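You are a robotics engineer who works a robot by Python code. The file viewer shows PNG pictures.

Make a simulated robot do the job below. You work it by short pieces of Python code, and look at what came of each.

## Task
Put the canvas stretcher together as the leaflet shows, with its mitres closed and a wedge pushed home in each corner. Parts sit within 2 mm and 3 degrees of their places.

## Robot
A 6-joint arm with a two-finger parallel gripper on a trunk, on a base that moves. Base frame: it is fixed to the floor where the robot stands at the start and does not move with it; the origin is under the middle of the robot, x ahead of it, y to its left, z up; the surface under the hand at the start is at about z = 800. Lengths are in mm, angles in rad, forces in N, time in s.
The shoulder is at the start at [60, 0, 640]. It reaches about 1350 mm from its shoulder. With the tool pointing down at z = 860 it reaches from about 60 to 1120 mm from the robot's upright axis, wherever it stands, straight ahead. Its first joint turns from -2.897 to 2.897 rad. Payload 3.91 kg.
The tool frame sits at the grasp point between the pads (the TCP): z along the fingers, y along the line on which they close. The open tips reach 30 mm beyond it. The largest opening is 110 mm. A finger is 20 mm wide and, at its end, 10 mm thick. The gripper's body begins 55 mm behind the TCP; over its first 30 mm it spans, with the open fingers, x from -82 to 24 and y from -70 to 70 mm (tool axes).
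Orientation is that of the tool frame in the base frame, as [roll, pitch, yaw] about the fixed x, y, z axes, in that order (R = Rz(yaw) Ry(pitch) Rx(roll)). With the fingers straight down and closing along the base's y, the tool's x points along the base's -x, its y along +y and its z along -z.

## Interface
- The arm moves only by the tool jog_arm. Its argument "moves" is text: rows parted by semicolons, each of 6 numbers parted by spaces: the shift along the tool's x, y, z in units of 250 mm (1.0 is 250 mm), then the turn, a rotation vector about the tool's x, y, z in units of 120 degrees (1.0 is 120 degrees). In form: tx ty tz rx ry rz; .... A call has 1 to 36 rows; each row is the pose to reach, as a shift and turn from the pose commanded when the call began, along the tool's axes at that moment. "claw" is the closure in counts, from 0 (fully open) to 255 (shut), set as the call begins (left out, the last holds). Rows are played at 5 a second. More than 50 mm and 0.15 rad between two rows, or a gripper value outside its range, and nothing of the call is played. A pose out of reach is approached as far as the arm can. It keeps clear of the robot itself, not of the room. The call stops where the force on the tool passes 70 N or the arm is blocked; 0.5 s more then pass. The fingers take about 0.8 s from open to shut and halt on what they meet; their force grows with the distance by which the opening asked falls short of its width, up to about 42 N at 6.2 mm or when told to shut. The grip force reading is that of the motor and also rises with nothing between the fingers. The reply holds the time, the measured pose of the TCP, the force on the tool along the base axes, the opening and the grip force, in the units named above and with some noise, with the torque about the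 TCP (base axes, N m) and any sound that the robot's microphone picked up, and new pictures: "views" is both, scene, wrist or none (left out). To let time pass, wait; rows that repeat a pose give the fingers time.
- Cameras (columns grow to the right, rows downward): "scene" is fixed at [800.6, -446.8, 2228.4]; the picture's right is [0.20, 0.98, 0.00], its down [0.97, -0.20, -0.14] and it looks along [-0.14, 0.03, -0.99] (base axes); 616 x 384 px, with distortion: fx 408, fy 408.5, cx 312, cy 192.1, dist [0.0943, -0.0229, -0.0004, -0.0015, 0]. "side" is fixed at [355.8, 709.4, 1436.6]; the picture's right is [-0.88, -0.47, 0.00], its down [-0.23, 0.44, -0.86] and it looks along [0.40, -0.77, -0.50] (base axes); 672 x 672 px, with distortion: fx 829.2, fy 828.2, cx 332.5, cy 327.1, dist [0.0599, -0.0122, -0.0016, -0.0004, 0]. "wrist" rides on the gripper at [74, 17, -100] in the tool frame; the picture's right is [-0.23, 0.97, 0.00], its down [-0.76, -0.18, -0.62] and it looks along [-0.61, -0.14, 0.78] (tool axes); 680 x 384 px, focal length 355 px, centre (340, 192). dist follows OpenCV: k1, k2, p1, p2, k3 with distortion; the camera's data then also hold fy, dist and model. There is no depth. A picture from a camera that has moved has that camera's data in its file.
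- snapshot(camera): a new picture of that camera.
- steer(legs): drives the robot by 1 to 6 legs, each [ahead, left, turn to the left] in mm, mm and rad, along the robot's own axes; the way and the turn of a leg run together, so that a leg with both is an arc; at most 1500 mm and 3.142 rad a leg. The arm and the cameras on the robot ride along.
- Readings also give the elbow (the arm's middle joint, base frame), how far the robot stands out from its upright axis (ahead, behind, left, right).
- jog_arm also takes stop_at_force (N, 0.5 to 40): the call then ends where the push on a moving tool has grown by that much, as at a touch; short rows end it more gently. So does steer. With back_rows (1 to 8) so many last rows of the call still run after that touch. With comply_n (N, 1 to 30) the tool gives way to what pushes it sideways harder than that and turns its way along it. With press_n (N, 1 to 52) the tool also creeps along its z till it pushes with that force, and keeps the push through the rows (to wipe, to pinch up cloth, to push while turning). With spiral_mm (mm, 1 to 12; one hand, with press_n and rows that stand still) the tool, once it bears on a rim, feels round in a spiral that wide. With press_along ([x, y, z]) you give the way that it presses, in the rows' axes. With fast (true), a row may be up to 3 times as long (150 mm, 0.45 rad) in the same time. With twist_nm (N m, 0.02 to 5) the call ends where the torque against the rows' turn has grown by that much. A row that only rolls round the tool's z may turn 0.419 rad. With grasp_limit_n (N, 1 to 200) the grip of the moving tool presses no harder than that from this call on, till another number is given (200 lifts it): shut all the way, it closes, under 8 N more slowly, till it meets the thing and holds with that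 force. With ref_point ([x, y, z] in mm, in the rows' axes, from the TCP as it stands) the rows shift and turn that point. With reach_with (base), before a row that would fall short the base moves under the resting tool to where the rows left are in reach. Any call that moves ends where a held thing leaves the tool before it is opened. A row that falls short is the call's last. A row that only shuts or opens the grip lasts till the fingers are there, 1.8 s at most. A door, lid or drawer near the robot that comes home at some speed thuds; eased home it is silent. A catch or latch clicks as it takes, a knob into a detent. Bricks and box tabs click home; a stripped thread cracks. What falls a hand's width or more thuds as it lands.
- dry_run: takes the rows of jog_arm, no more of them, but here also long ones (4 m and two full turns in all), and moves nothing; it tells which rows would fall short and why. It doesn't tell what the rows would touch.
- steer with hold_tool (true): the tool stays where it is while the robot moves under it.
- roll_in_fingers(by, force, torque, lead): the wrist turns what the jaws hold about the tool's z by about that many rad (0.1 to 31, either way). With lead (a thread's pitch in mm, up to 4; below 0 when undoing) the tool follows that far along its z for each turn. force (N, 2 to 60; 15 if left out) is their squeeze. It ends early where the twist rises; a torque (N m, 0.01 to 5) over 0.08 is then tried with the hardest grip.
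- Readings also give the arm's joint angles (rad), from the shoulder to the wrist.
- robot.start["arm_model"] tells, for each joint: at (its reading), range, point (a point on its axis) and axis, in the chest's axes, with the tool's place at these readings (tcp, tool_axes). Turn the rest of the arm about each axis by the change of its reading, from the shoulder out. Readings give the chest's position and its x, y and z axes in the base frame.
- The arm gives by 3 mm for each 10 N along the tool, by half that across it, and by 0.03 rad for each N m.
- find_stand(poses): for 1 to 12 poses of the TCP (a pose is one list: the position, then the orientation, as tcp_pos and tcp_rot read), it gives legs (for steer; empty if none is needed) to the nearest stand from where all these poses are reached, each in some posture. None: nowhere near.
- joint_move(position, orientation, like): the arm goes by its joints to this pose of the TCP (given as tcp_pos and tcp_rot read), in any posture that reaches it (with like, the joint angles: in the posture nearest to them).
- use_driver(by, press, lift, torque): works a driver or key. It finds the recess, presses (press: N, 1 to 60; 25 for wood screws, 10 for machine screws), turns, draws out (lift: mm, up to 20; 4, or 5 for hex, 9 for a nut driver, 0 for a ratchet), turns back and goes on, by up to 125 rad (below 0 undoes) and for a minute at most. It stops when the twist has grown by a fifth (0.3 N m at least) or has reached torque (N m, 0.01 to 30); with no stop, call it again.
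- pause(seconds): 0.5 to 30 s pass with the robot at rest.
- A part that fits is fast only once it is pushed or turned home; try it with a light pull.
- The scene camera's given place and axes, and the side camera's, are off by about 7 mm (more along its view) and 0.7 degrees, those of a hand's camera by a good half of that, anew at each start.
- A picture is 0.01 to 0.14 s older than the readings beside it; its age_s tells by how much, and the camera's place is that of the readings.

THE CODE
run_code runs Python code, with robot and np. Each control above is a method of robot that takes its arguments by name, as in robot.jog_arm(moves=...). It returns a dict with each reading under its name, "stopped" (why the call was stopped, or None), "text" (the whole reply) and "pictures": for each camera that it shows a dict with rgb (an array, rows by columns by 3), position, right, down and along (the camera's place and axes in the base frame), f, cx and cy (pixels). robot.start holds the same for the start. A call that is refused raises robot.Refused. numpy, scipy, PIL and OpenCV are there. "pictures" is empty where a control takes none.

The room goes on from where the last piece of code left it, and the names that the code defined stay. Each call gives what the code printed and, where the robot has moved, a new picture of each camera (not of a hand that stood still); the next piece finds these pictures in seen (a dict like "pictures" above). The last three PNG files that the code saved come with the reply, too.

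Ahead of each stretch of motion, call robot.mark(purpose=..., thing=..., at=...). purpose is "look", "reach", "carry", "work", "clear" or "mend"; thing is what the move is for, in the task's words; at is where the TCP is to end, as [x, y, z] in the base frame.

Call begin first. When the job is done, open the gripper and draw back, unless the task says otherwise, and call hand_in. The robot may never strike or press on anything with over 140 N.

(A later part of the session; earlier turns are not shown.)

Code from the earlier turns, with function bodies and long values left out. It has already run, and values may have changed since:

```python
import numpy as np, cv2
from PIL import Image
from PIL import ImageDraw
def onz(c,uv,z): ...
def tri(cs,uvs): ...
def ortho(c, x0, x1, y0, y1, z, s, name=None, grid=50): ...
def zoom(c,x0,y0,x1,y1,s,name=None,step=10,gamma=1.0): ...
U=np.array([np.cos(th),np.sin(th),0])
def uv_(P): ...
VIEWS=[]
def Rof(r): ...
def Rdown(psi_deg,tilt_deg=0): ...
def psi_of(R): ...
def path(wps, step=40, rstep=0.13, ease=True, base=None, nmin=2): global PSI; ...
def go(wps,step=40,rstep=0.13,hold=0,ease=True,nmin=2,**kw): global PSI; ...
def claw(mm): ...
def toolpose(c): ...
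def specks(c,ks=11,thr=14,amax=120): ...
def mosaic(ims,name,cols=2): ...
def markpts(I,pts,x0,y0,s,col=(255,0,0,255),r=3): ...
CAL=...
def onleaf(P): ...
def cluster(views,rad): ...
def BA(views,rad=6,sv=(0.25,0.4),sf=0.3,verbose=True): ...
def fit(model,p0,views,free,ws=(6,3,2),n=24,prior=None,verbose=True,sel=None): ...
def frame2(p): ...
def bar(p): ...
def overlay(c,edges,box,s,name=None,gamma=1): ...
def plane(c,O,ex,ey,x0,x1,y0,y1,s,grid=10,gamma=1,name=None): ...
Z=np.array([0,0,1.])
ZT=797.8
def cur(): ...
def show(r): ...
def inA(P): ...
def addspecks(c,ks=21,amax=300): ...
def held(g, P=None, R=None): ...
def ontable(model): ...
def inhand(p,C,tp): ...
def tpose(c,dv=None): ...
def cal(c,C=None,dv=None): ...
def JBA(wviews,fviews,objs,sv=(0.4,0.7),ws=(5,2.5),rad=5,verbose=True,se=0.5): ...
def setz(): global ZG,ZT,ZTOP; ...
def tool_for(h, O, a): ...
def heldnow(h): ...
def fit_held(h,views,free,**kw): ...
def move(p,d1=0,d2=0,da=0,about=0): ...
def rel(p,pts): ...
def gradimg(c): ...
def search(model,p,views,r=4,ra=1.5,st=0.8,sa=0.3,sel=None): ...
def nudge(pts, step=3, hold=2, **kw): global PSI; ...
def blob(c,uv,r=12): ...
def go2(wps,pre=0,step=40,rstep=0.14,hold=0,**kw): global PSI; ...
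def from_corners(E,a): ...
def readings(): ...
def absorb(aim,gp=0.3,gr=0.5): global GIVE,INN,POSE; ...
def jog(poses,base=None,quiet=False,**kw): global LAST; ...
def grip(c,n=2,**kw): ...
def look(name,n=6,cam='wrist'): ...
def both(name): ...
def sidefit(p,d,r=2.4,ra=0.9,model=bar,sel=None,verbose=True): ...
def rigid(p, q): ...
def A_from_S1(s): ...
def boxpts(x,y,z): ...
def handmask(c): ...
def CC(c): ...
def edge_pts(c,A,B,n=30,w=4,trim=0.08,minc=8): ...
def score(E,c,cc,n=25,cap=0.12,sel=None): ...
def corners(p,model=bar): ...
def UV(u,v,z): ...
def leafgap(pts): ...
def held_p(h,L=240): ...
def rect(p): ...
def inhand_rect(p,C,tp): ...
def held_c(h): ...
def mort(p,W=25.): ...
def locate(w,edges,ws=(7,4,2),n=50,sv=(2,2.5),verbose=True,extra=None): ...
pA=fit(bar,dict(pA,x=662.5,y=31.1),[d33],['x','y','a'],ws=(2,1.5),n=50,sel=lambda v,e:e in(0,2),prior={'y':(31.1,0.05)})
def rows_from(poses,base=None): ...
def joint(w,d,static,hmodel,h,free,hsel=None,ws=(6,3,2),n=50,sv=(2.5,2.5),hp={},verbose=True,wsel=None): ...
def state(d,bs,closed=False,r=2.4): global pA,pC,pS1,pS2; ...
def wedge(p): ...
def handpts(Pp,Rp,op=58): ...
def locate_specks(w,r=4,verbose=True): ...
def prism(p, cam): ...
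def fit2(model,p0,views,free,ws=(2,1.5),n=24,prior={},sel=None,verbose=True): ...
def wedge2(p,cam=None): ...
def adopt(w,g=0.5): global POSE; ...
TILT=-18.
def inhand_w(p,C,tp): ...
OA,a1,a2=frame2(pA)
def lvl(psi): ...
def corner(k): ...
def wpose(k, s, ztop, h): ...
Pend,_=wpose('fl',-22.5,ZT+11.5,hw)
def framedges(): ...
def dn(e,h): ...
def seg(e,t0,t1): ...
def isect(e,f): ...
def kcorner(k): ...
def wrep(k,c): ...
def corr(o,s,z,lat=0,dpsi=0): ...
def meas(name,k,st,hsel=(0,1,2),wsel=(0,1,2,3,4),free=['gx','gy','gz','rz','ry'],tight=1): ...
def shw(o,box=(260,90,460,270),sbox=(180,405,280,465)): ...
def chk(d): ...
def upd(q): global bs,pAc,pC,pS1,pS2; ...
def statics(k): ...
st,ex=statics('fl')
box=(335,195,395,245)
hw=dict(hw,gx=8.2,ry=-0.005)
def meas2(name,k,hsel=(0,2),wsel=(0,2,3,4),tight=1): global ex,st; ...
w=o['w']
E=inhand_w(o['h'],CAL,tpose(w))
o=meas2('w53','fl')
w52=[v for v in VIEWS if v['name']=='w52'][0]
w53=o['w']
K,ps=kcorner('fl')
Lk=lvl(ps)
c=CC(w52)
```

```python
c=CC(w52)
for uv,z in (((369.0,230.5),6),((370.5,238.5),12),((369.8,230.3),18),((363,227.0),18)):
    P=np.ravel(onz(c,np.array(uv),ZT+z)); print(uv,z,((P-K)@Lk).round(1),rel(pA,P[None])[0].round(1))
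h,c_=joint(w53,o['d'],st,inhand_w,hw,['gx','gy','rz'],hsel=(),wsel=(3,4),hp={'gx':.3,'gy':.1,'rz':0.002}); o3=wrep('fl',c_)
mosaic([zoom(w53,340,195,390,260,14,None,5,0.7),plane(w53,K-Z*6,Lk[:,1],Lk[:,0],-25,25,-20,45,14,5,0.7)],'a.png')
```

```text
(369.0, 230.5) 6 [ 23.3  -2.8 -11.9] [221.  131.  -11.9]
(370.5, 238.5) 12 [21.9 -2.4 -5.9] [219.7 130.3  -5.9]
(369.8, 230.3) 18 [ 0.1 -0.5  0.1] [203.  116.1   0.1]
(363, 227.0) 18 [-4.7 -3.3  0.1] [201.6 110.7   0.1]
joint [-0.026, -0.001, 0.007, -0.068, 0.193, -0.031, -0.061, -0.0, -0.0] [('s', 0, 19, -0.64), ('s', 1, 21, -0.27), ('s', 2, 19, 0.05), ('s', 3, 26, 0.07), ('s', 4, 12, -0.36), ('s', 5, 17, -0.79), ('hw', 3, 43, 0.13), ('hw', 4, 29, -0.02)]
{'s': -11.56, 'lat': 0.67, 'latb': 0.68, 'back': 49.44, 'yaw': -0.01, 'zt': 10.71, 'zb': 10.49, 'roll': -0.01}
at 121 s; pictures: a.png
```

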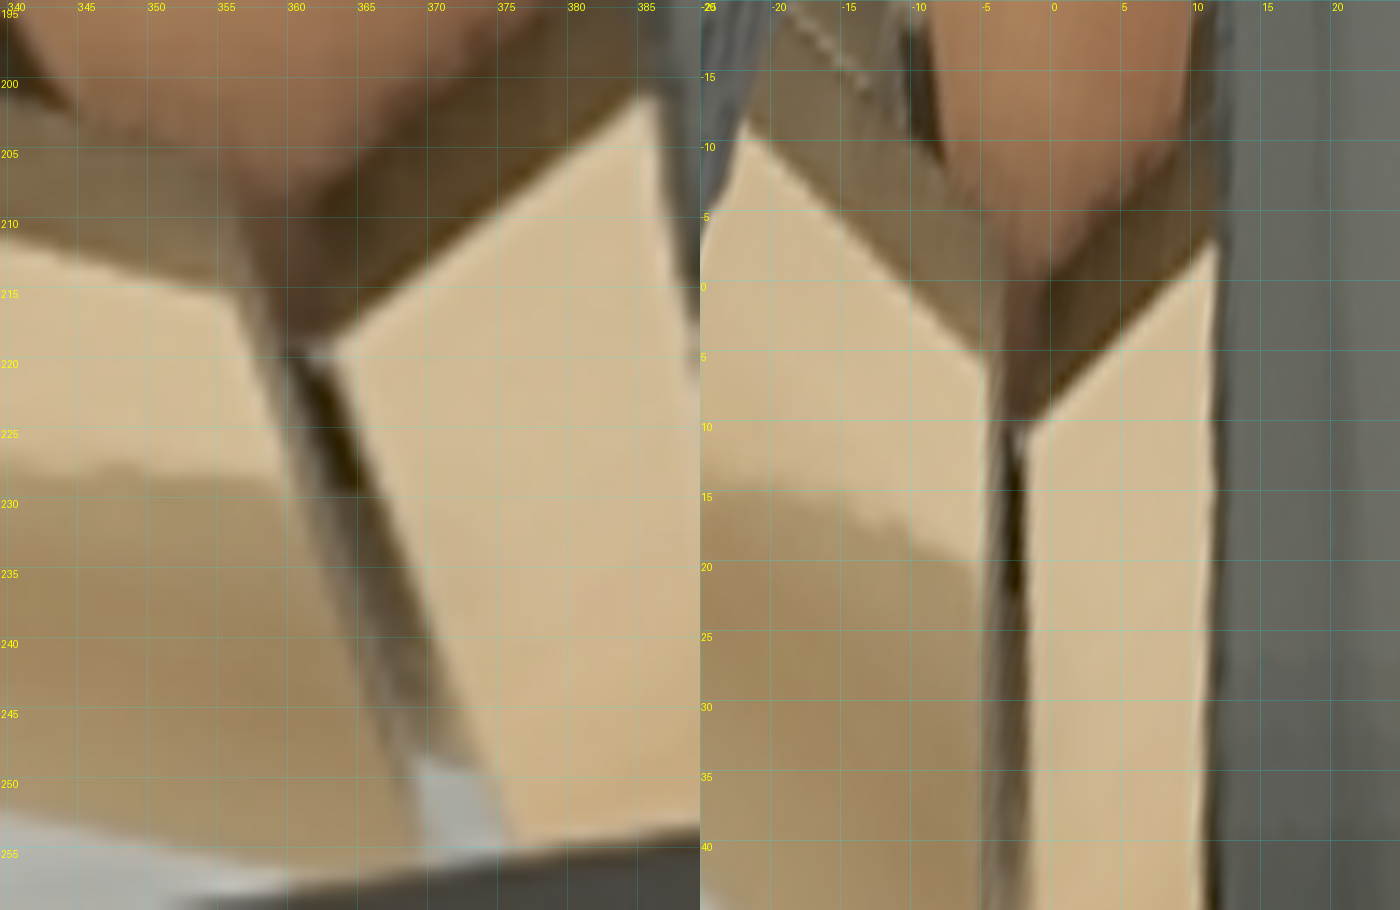

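```python
adopt(w53,0.7)
r=nudge([(Lk@[4,-1.6,0.1],0),(Lk@[10.4,-2.0,0.15],0)],step=2,hold=3)
print(r['text'])
def meas3(name,k):
    global st,ex
    w,d=both(name); q=chk(d); upd(q); st,ex=statics(k)
    h,c=joint(w,d,st,inhand_w,hw,['gx','gy','rz'],hsel=(),wsel=(3,4),hp={'gx':.5,'gy':.1,'rz':0.002})
    o=wrep(k,c); o.update(w=w,d=d,h=h,c=c); return o
o=meas3('w54','fl')
K,ps=kcorner('fl')
mosaic([zoom(o['w'],290,110,410,260,7,None,0,0.7),plane(o['w'],K-Z*6,Lk[:,1],Lk[:,0],-30,30,-45,45,12,5,0.7)],'a.png')
```

```text
t 122.7 P [851.5  44.8 832.9] uv [784.8 333.3] psi 23.93 z-axis [0.2813, 0.1257] F [-1.0, 0.5, -0.9] T [0.03, 0.04, 0.0] op 24.4 gf 41.9 stop None
   > mean force: [-0.09, -0.18, -0.3]
   reading-aim [1.1 0.2 0.6]
time_s: 122.7
tcp_pos: [851.7, 44.8, 832.4]
tcp_rot: [3.139, 0.314, -2.722]
wrist_force: [-1.0, 0.5, -0.9]
mean force: [-0.09, -0.18, -0.3]
wrist_torque: [0.03, 0.04, 0.0]
opening: 24.4
grip_force: 41.9
joint angles: [-0.459, 0.267, 0.0, 1.698, -0.014, 0.86, 0.044]
elbow: [322.3, -211.0, 1200.6]
joints allow a turn about the tool's z of: [2.967, -2.967]
robot x, y, heading: [79.7, -301.3, -0.006]
stands out: [878.0, 305.0, 417.0, 305.0]
chest position: [143.4, -299.5, 638.9]
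chest axes: [[1.0, -0.0041, -0.004], [0.004, 1.0, -0.0015], [0.004, 0.0015, 1.0]]
A [-1.2 -0.4] was [-1.2 -0.4] | B [240.5 239.8] was [240.9 238.3] | S1 [150.6 157.2] was [150.8 155.1] | S2 [-151.3 -149.7] was [-151.3 -149.7] | C [-13.9 -14.3] was [-13.9 -14.3] | 
joint [-0.035, -0.249, -0.573, 0.847, 1.709, 1.679, -0.068, -0.0, -0.0] [('s', 0, 19, -0.32), ('s', 1, 20, -0.0), ('s', 2, 19, -0.03), ('s', 3, 23, -0.02), ('s', 5, 13, 0.01), ('hw', 3, 43, 0.11), ('hw', 4, 30, -0.04)]
{'s': -20.99, 'lat': -2.97, 'latb': -2.75, 'back': 40.01, 'yaw': -0.21, 'zt': 10.54, 'zb': 10.37, 'roll': 0.06}
at 123 s; pictures: scene, wrist, side, a.png
```

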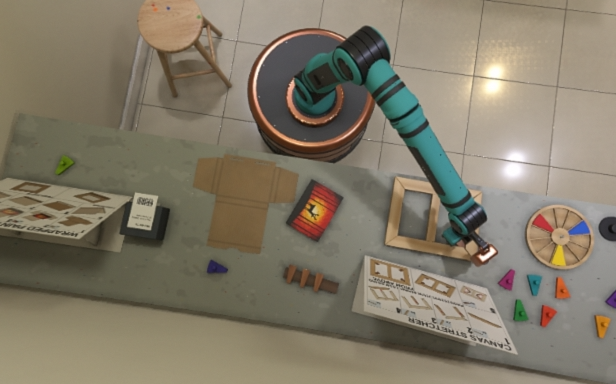

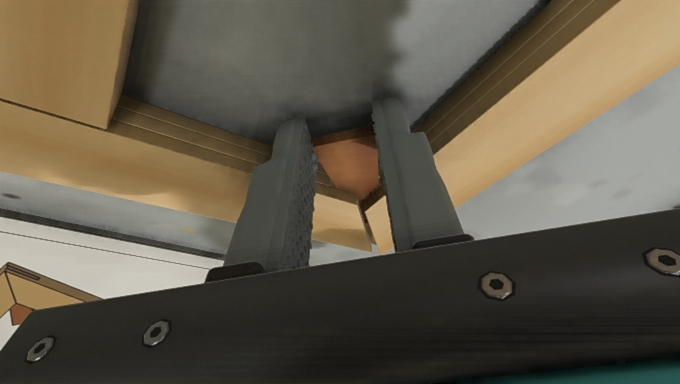

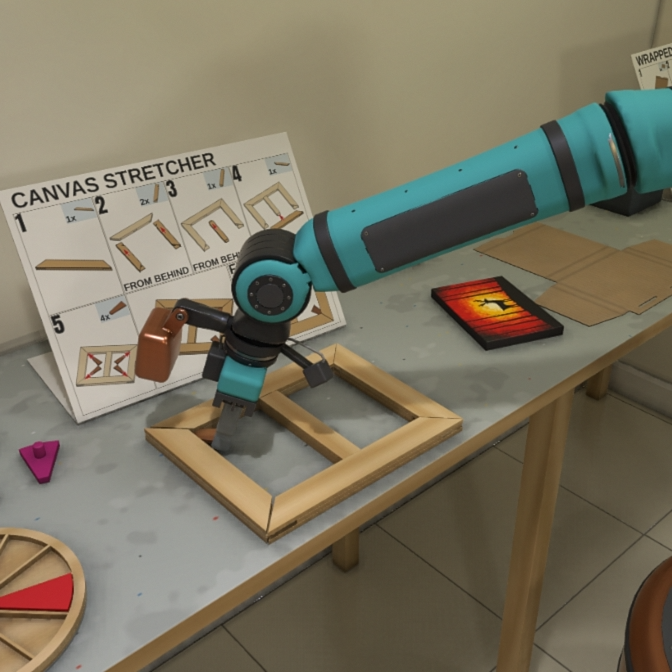

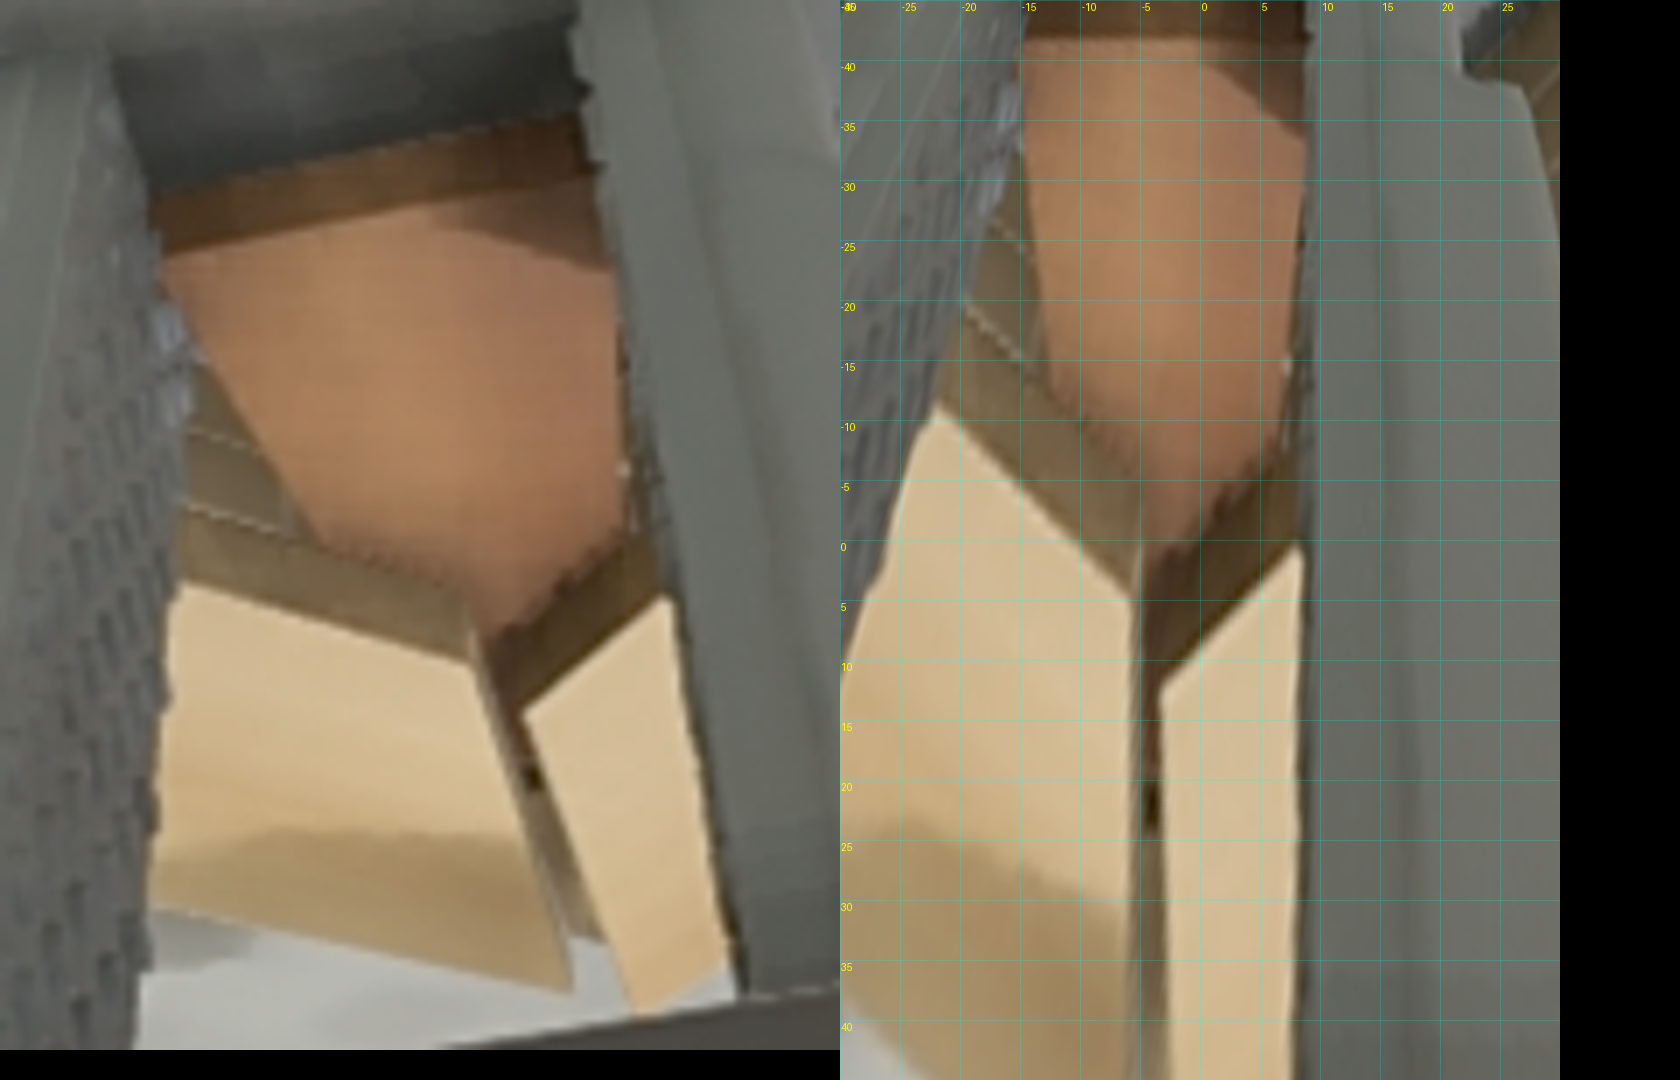

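```python
print([v['name'] for v in VIEWS])
V_={v['name']:v for v in VIEWS}
ims=[]
for nm in ('side_w49','side_w52','side_w53','side_w54'):
    ims.append(plane(V_[nm],OA,a2,a1,100,165,-10,55,7,10,0.8))
for nm in ('side_w49','side_w52','side_w53','side_w54'):
    ims.append(plane(V_[nm],OA,a2,a1,100,165,190,255,7,10,0.8))
mosaic(ims,'a.png',4)
```

```text
['start', 'after_steer', 'turn78', 'aboveS1', 'atS1', 'gripS1', 'aboveJ1', 'side6', 'lowJ1', 'side7', 'inJ1', 'side8', 'inJ1b', 'side9', 'inJ1c', 'side10', 'pull1', 'side11', 'home1', 'side12', 'push1', 'side13', 's1placed', 'side14', 'aboveA', 'side15', 'gripA', 'side_gripA', 'A_near', 'side_A_near', 'A_home', 'side_A_home', 'aboveS2', 'side_aboveS2', 'scene19', 'atS2', 'side_atS2', 'gripS2', 'side_gripS2', 'aboveJ2', 'side_aboveJ2', 'mouthJ2', 'side_mouthJ2', 'inJ2', 'side_inJ2', 'homeJ2', 'side_homeJ2', 'squareJ2', 'side_squareJ2', 'aboveC', 'side_aboveC', 'gripC', 'side_gripC', 'aboveJ3', 'side_aboveJ3', 'mouthJ3', 'side_mouthJ3', 'inJ3', 'side_inJ3', 'homeJ3', 'side_homeJ3', 'aboveB', 'side_aboveB', 'gripB', 'side_gripB', 'aboveJ4', 'side_aboveJ4', 'mouthJ4', 'side_mouthJ4', 'mouthJ4b', 'side_mouthJ4b', 'mouthJ4c', 'side_mouthJ4c', 'inJ4a', 'side_inJ4a', 'inJ4b', 'side_inJ4b', 'inJ4c', 'side_inJ4c', 'homeJ4', 'side_homeJ4', 'homeJ4b', 'side_homeJ4b', 'aboveW1', 'side_aboveW1', 'atW1', 'side_atW1', 'w46', 'side_w46', 'w47', 'side_w47', 'w48', 'side_w48', 'w49', 'side_w49', 'w50', 'side_w50', 'w51', 'side_w51', 'w52', 'side_w52', 'w53', 'side_w53', 'w54', 'side_w54']
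at 123 s; pictures: a.png
```

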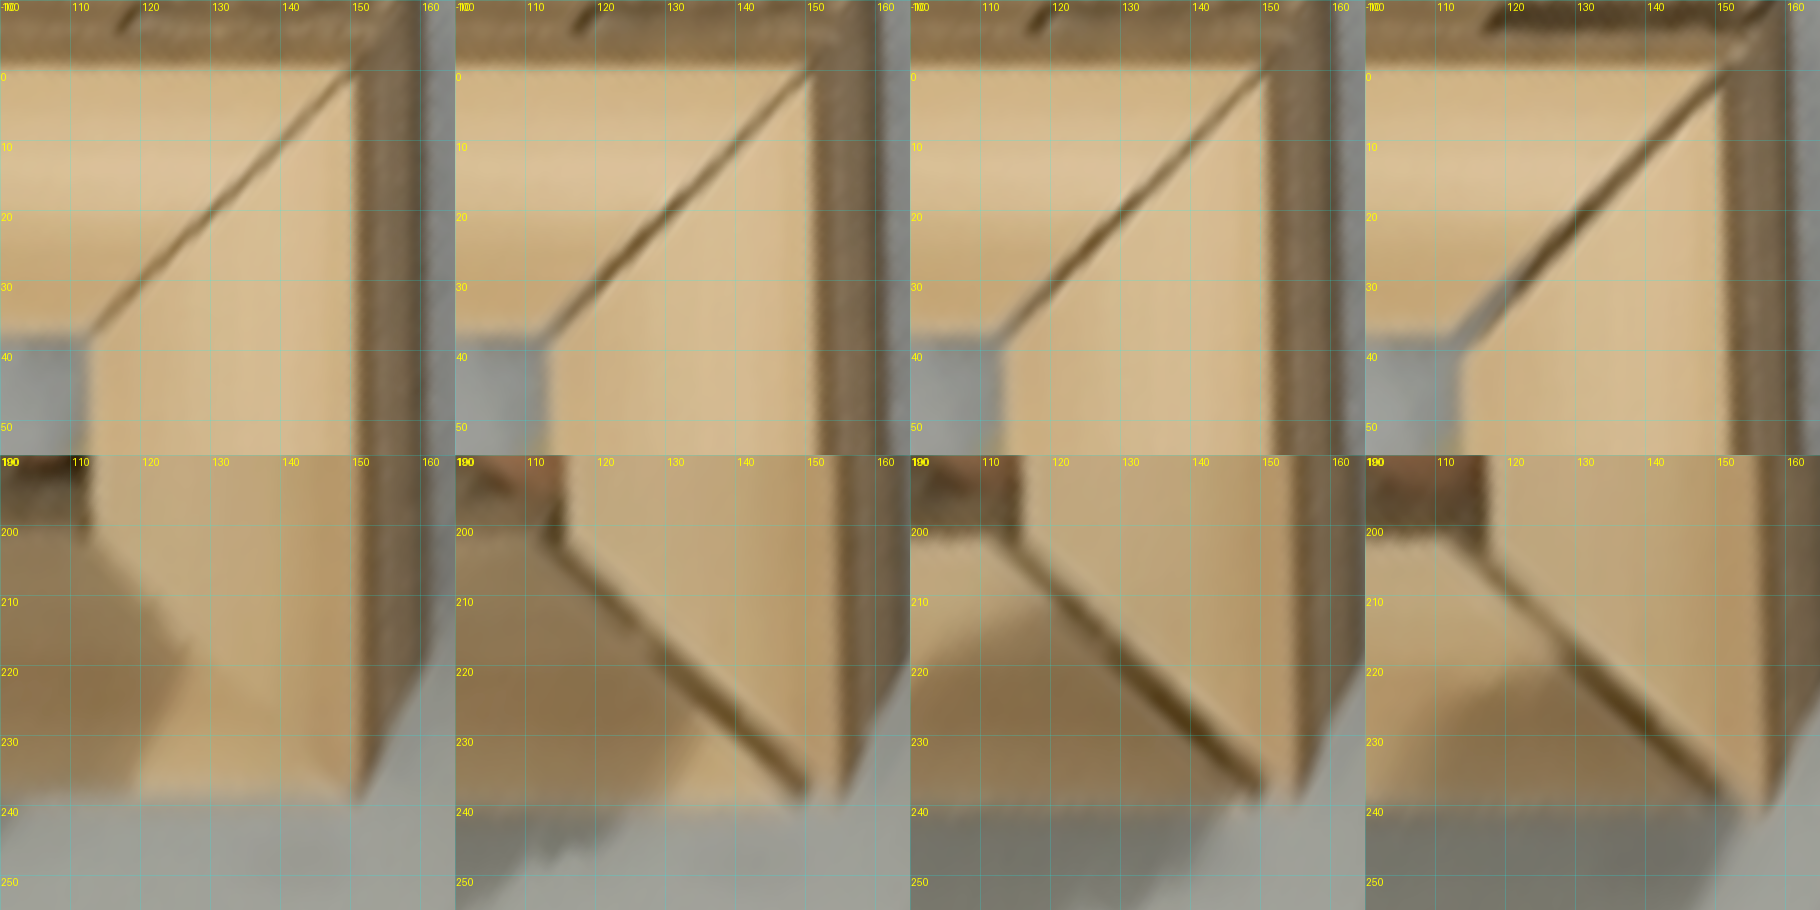

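```python
nms=['aboveS1','aboveJ1','lowJ1','s1placed','aboveA','A_near','aboveS2','aboveJ2','mouthJ2','aboveC','aboveJ3','aboveB','aboveJ4','mouthJ4','inJ4a']
ims=[]
for nm in nms:
    I=Image.fromarray(V_[nm]['rgb']).resize((640,361)); ImageDraw.Draw(I).text((5,345),nm,fill=(255,255,0)); ims.append(I)
mosaic(ims,'a.png',3)
```

```text
at 123 s; pictures: a.png
```

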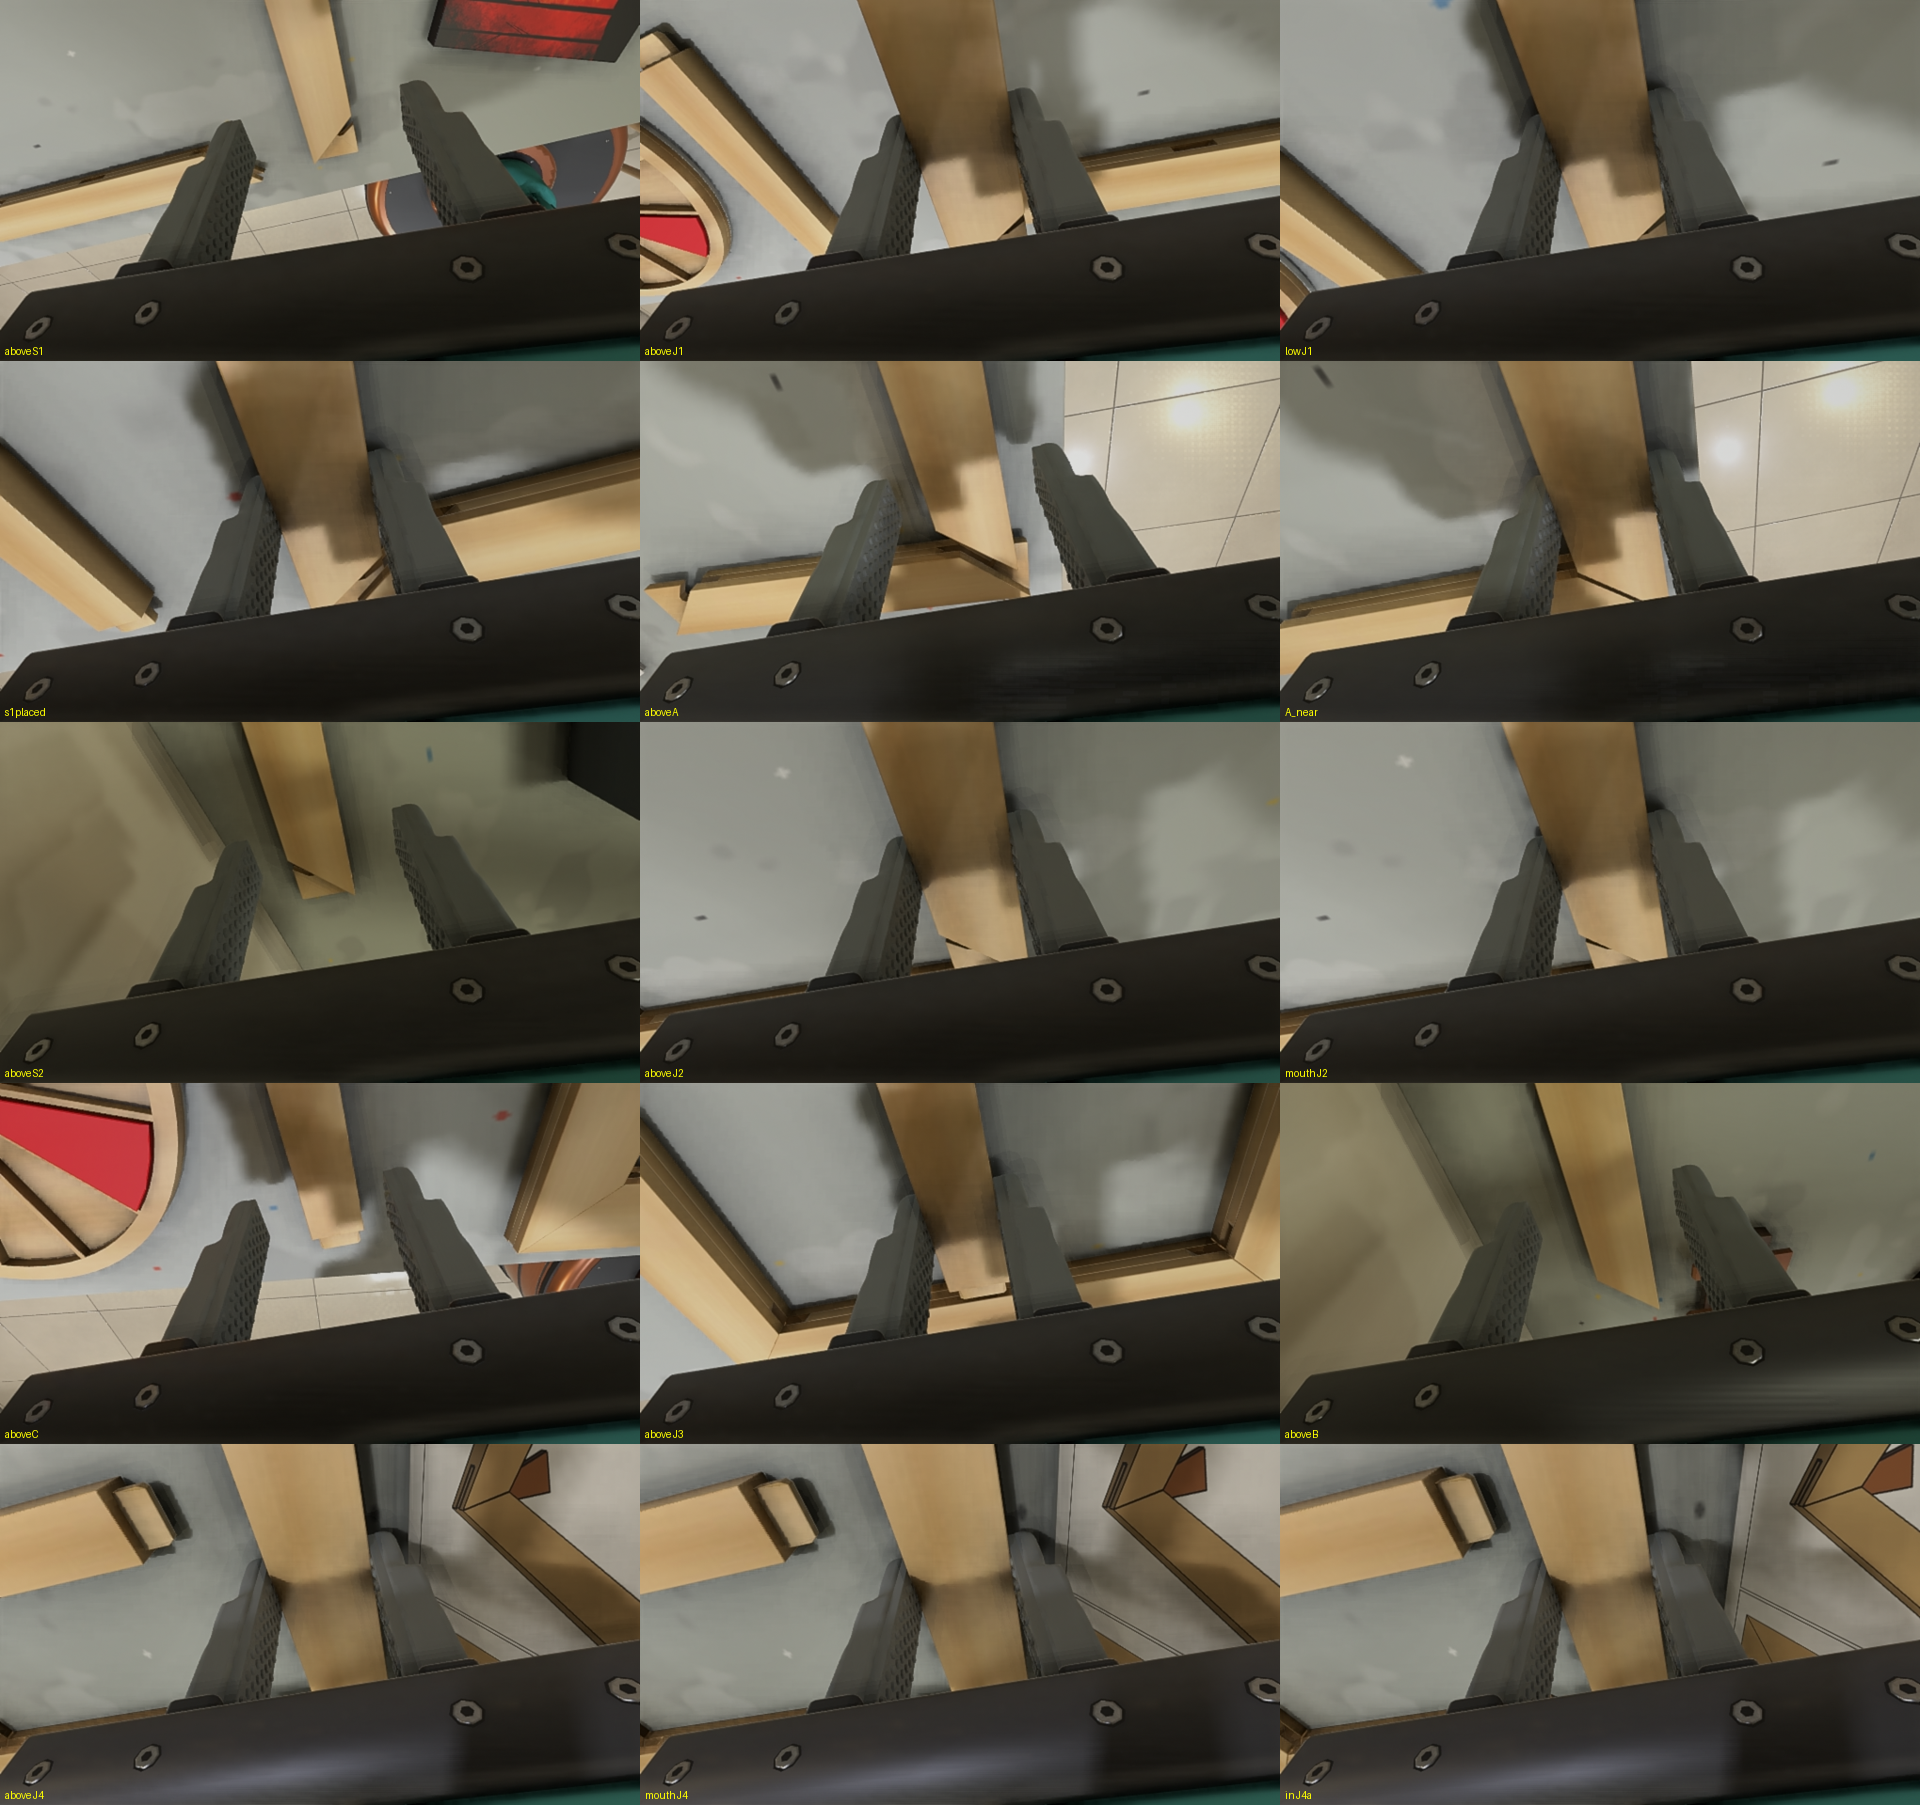

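```python
ims=[zoom(V_['aboveA'],0,200,100,300,8,None,0,0.8),zoom(V_['aboveA'],290,160,430,270,6,None,0,0.8),zoom(V_['aboveS1'],310,100,400,190,9,None,0,0.8),zoom(V_['w54'],345,190,385,240,16,None,5,0.5)]
mosaic(ims,'a.png',2)
d=V_['side_homeJ3']
ims=[plane(d,OA-Z*6,a2,a1,100,165,185,250,12,10,0.8),plane(d,OA-Z*6,a2,a1,-165,-100,185,250,12,10,0.8),plane(V_['side_aboveB'],OA-Z*6,a2,a1,100,165,185,250,12,10,0.8),plane(V_['side_aboveB'],OA-Z*6,a2,a1,-165,-100,185,250,12,10,0.8)]
mosaic(ims,'b.png',2)
```

```text
at 123 s; pictures: a.png, b.png
```

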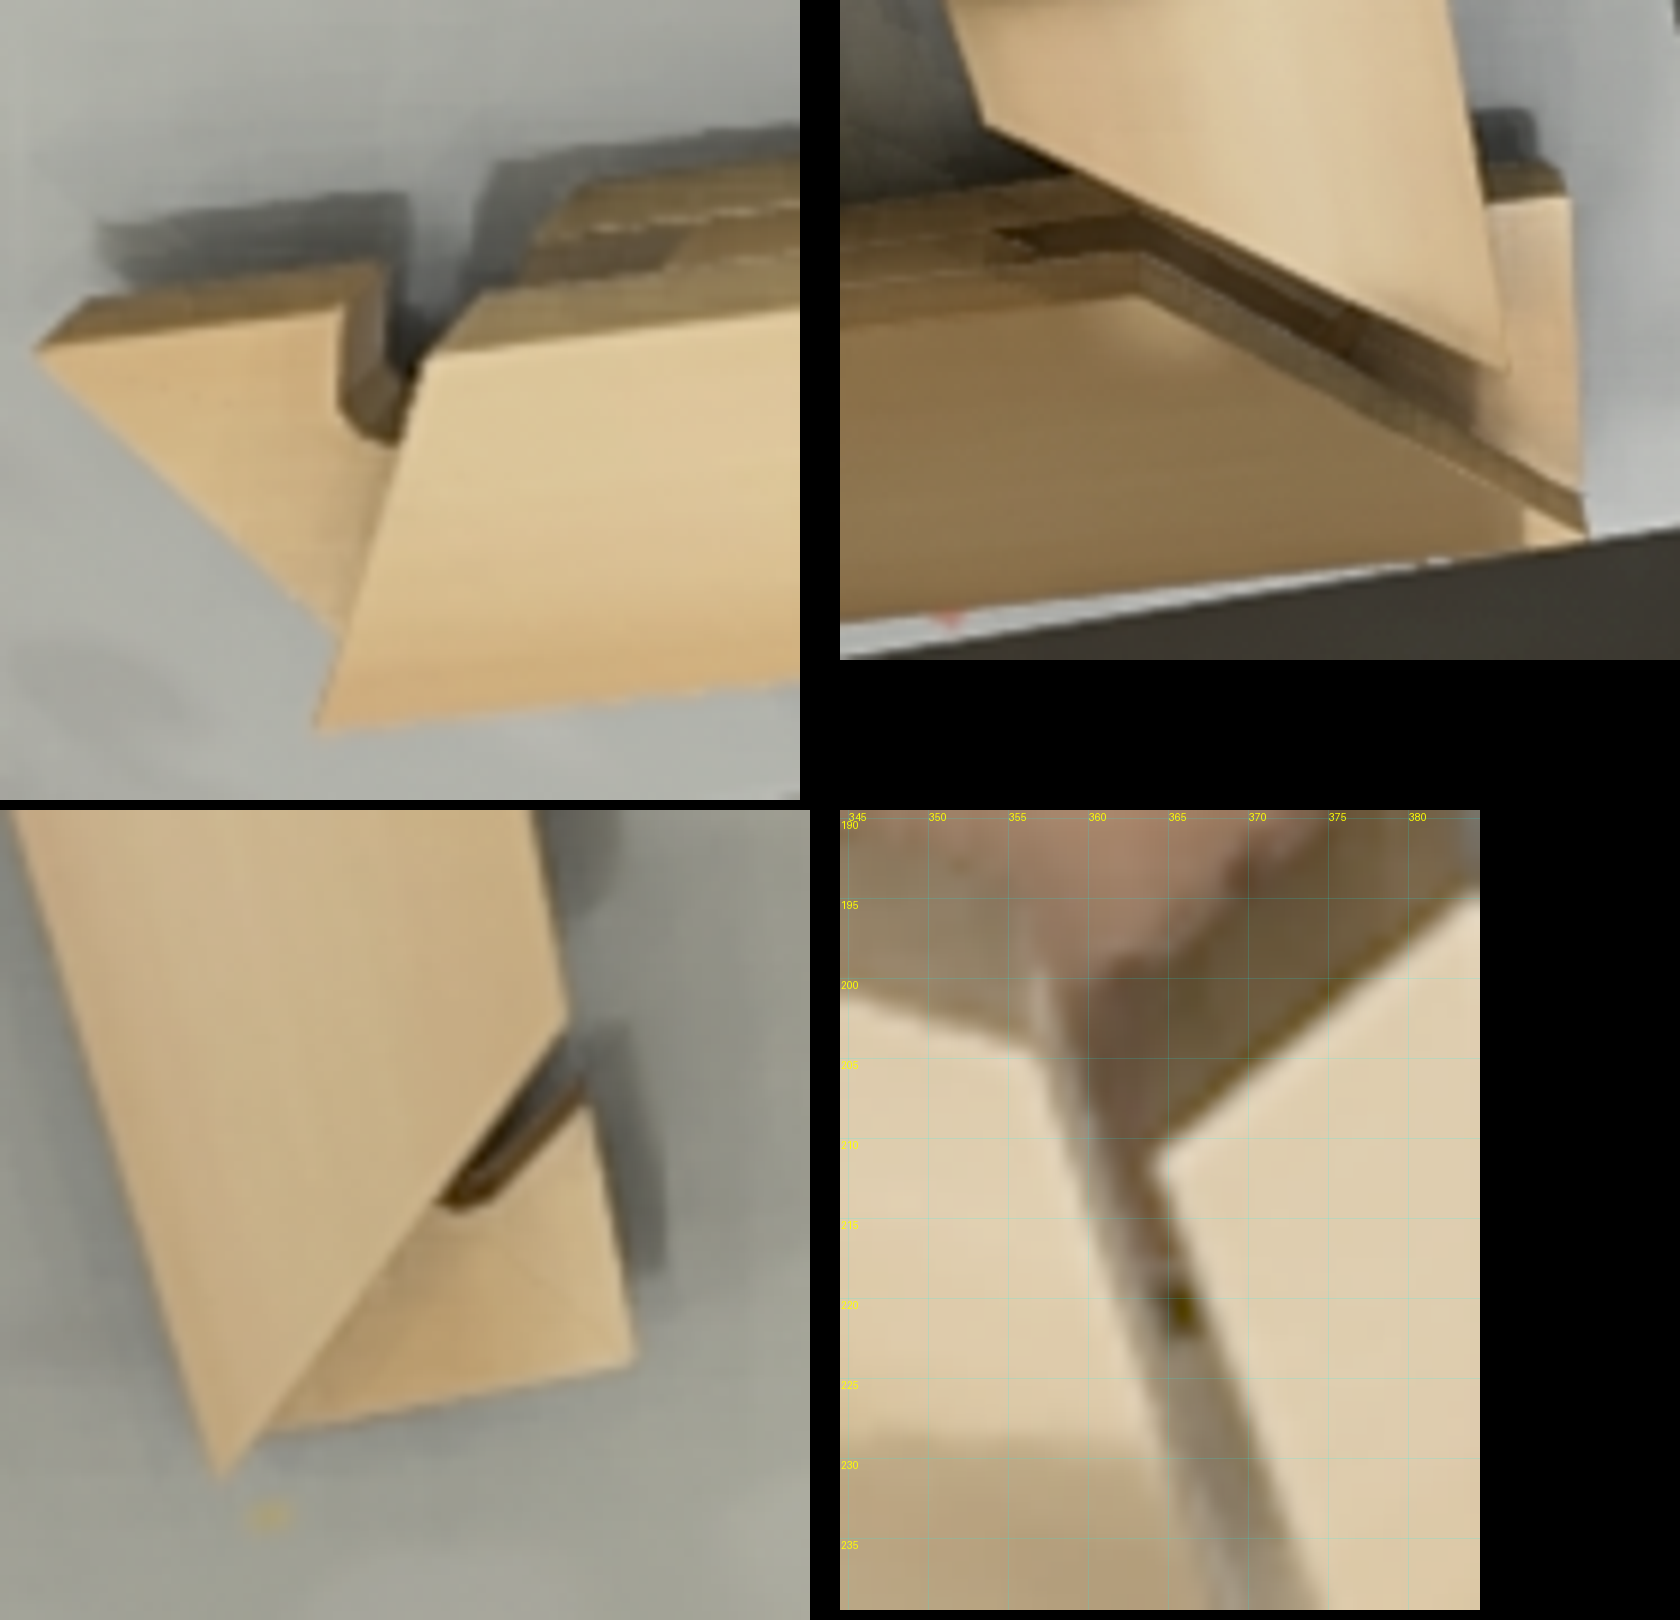

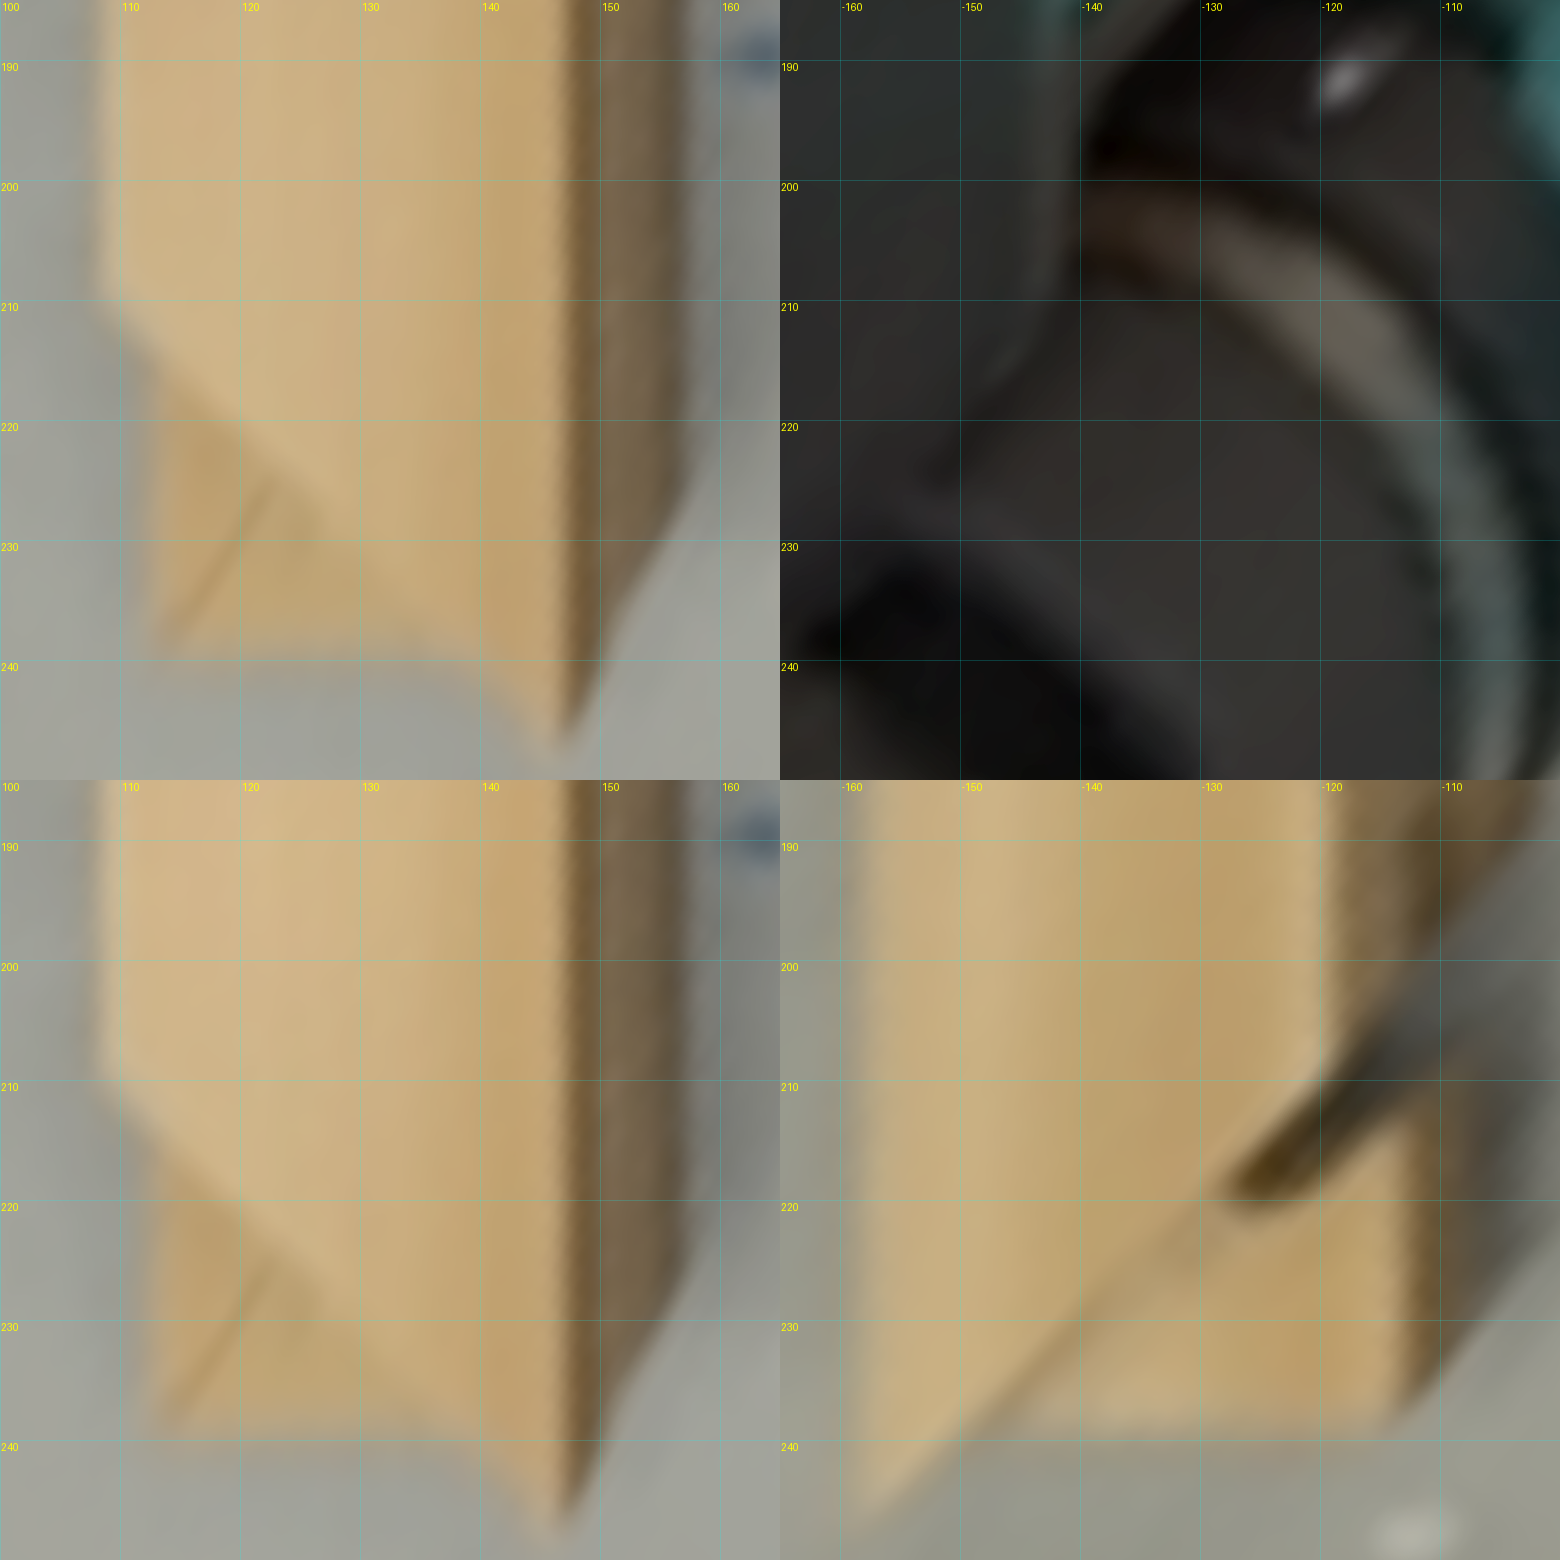

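```python
c=CC(V_['aboveA'])
f=lambda uv,z:np.ravel(onz(c,np.array(uv,float),ZT+z))
Ki=f((52.6,244.5),17.9); Ko=f((38.9,291.4),17.9); dd=Ko-Ki; print('mitre len',np.linalg.norm(dd)); dd/=np.linalg.norm(dd); ll=np.cross(Z,dd)
for uv in ((3.9,243.3),(42.4,237.6),(41.75,250.1),(45.1,254.1),(49.25,255.1)):
    P=f(uv,12)-Ki; print(uv,round(P@dd,2),round(P@ll,2))
I1=plane(V_['aboveA'],Ki-Z*5.9,ll,dd,-20,10,-5,30,26,2,0.8)
w=V_['w49']; E=inhand_w(hw,CAL,tpose(w)); tip=(E[1][0]+E[1][1])/2; L_=lvl(psi_of(tpose(w)[1]))
I2=plane(w,tip,L_[:,1],L_[:,0],-15,15,-27,8,26,2,0.8)
mosaic([I1,I2],'a.png')
```

```text
mitre len 52.62965785178855
(3.9, 243.3) 24.31 -25.42
(42.4, 237.6) 6.13 -7.77
(41.75, 250.1) 18.09 -6.5
(45.1, 254.1) 20.86 -4.33
(49.25, 255.1) 20.41 -2.16
at 123 s; pictures: a.png
```

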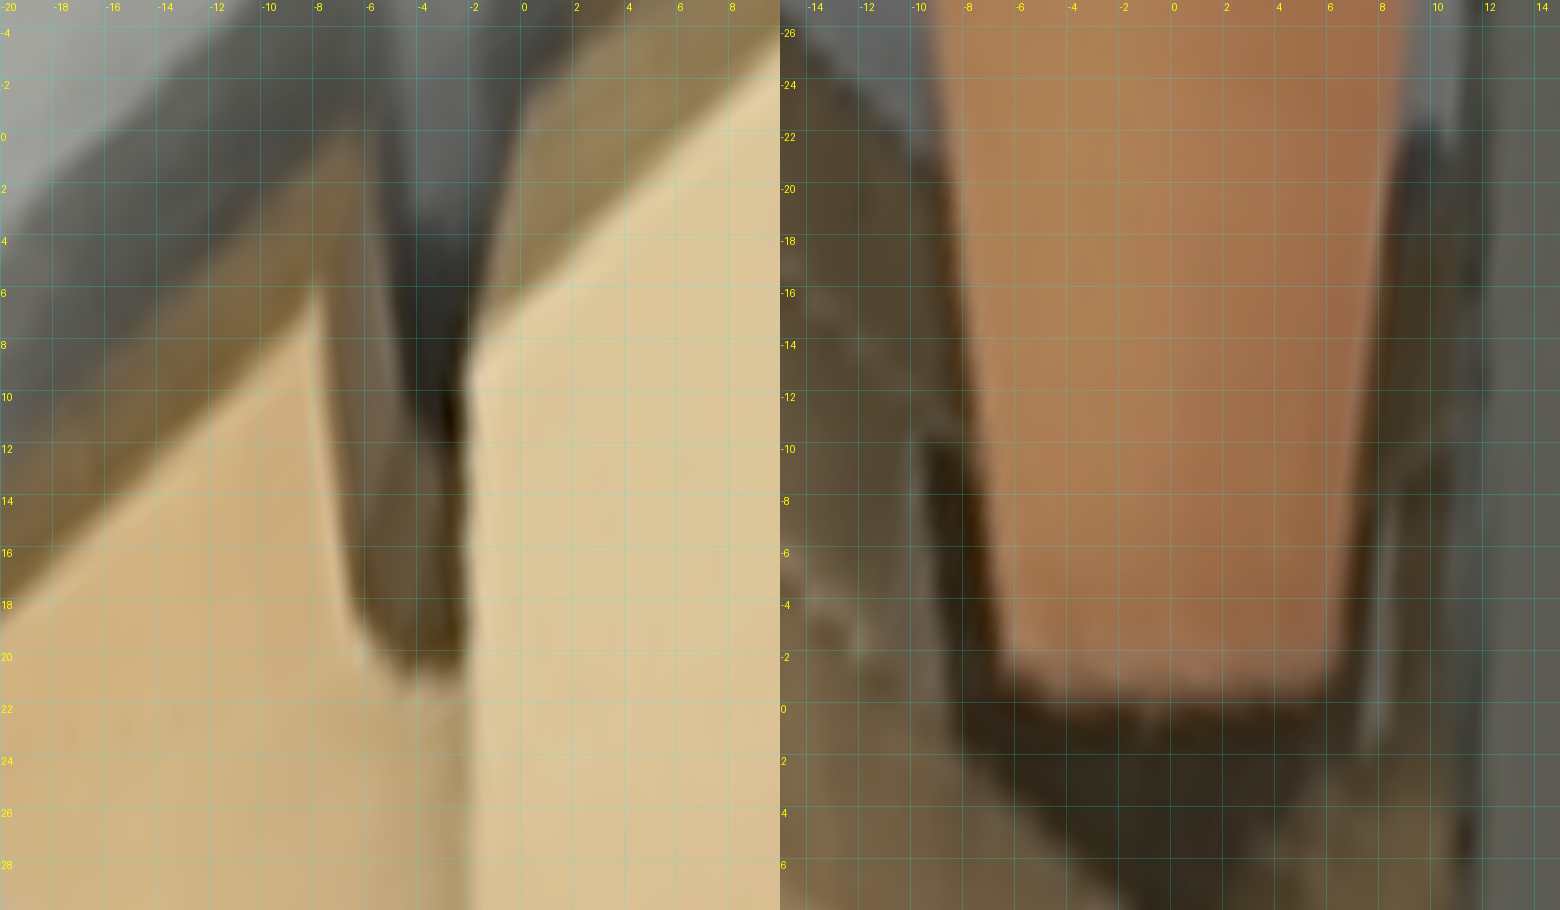

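```python
NOM={'fl':(201.2,112.2,45),'fr':(201.2,-112.0,-45),'nl':(37.4,112.2,135),'nr':(37.4,-112,-135)}
def ncorner(k):
    c1,c2,da=NOM[k]; return OA+a1*c1+a2*c2,pA['a']+da
Kn,ps=ncorner('fl'); Lk=lvl(ps)
print('wedge back / tip rel nominal',(((o['c'][0]+o['c'][3])/2-Kn)@Lk).round(1),(((o['c'][1]+o['c'][2])/2-Kn)@Lk).round(1))
c=CC(o['w'])
for nm,uv in (('S1 in',(364.0,211.3)),('B in',(356.9,204.6)),('B tip',(371.6,251.6))):
    P=f(uv,17.9); print(nm,((P-Kn)@Lk).round(1),rel(pA,P[None])[0].round(1))
P0=cur()[0]
Hc=Kn+Lk[:,0]*10.5; Hc[2]=ZT+33+22
for tl in (0,-10):
    wps=[(P0+Z*24-Lk[:,0]*4,23.9,TILT),((P0+Hc)/2*[1,1,0]+Z*866-U*12,-22,TILT*0.8),(Hc,ps-90,tl)]
    poses,_=path(wps)
    print([int(leafgap(handpts(P,R,110))) for P,R in poses], leafgap(handpts(Hc-Z*22,Rdown(ps-90,tl),110)))
print(robot.dry_run(moves=rows_from(poses))['text'])
```

```text
wedge back / tip rel nominal [-34.9   0.1  -7.5] [26.1  0.6 -7.3]
S1 in [7.2 0.8 0. ] [205.7 117.9   0. ]
B in [ 0.3 -1.4  0. ] [202.4 111.5   0. ]
B tip [53.4 -1.7  0. ] [240.2 148.8   0. ]
[102, 111, 116, 111, 107, 104, 102, 101, 93, 82, 72, 62, 53, 45, 41] 28.919872723421577
[102, 111, 115, 110, 106, 103, 101, 100, 91, 82, 75, 69, 64, 62] 49.53767227070932
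every row is in reach
at 123 s; pictures: scene, wrist, side
```

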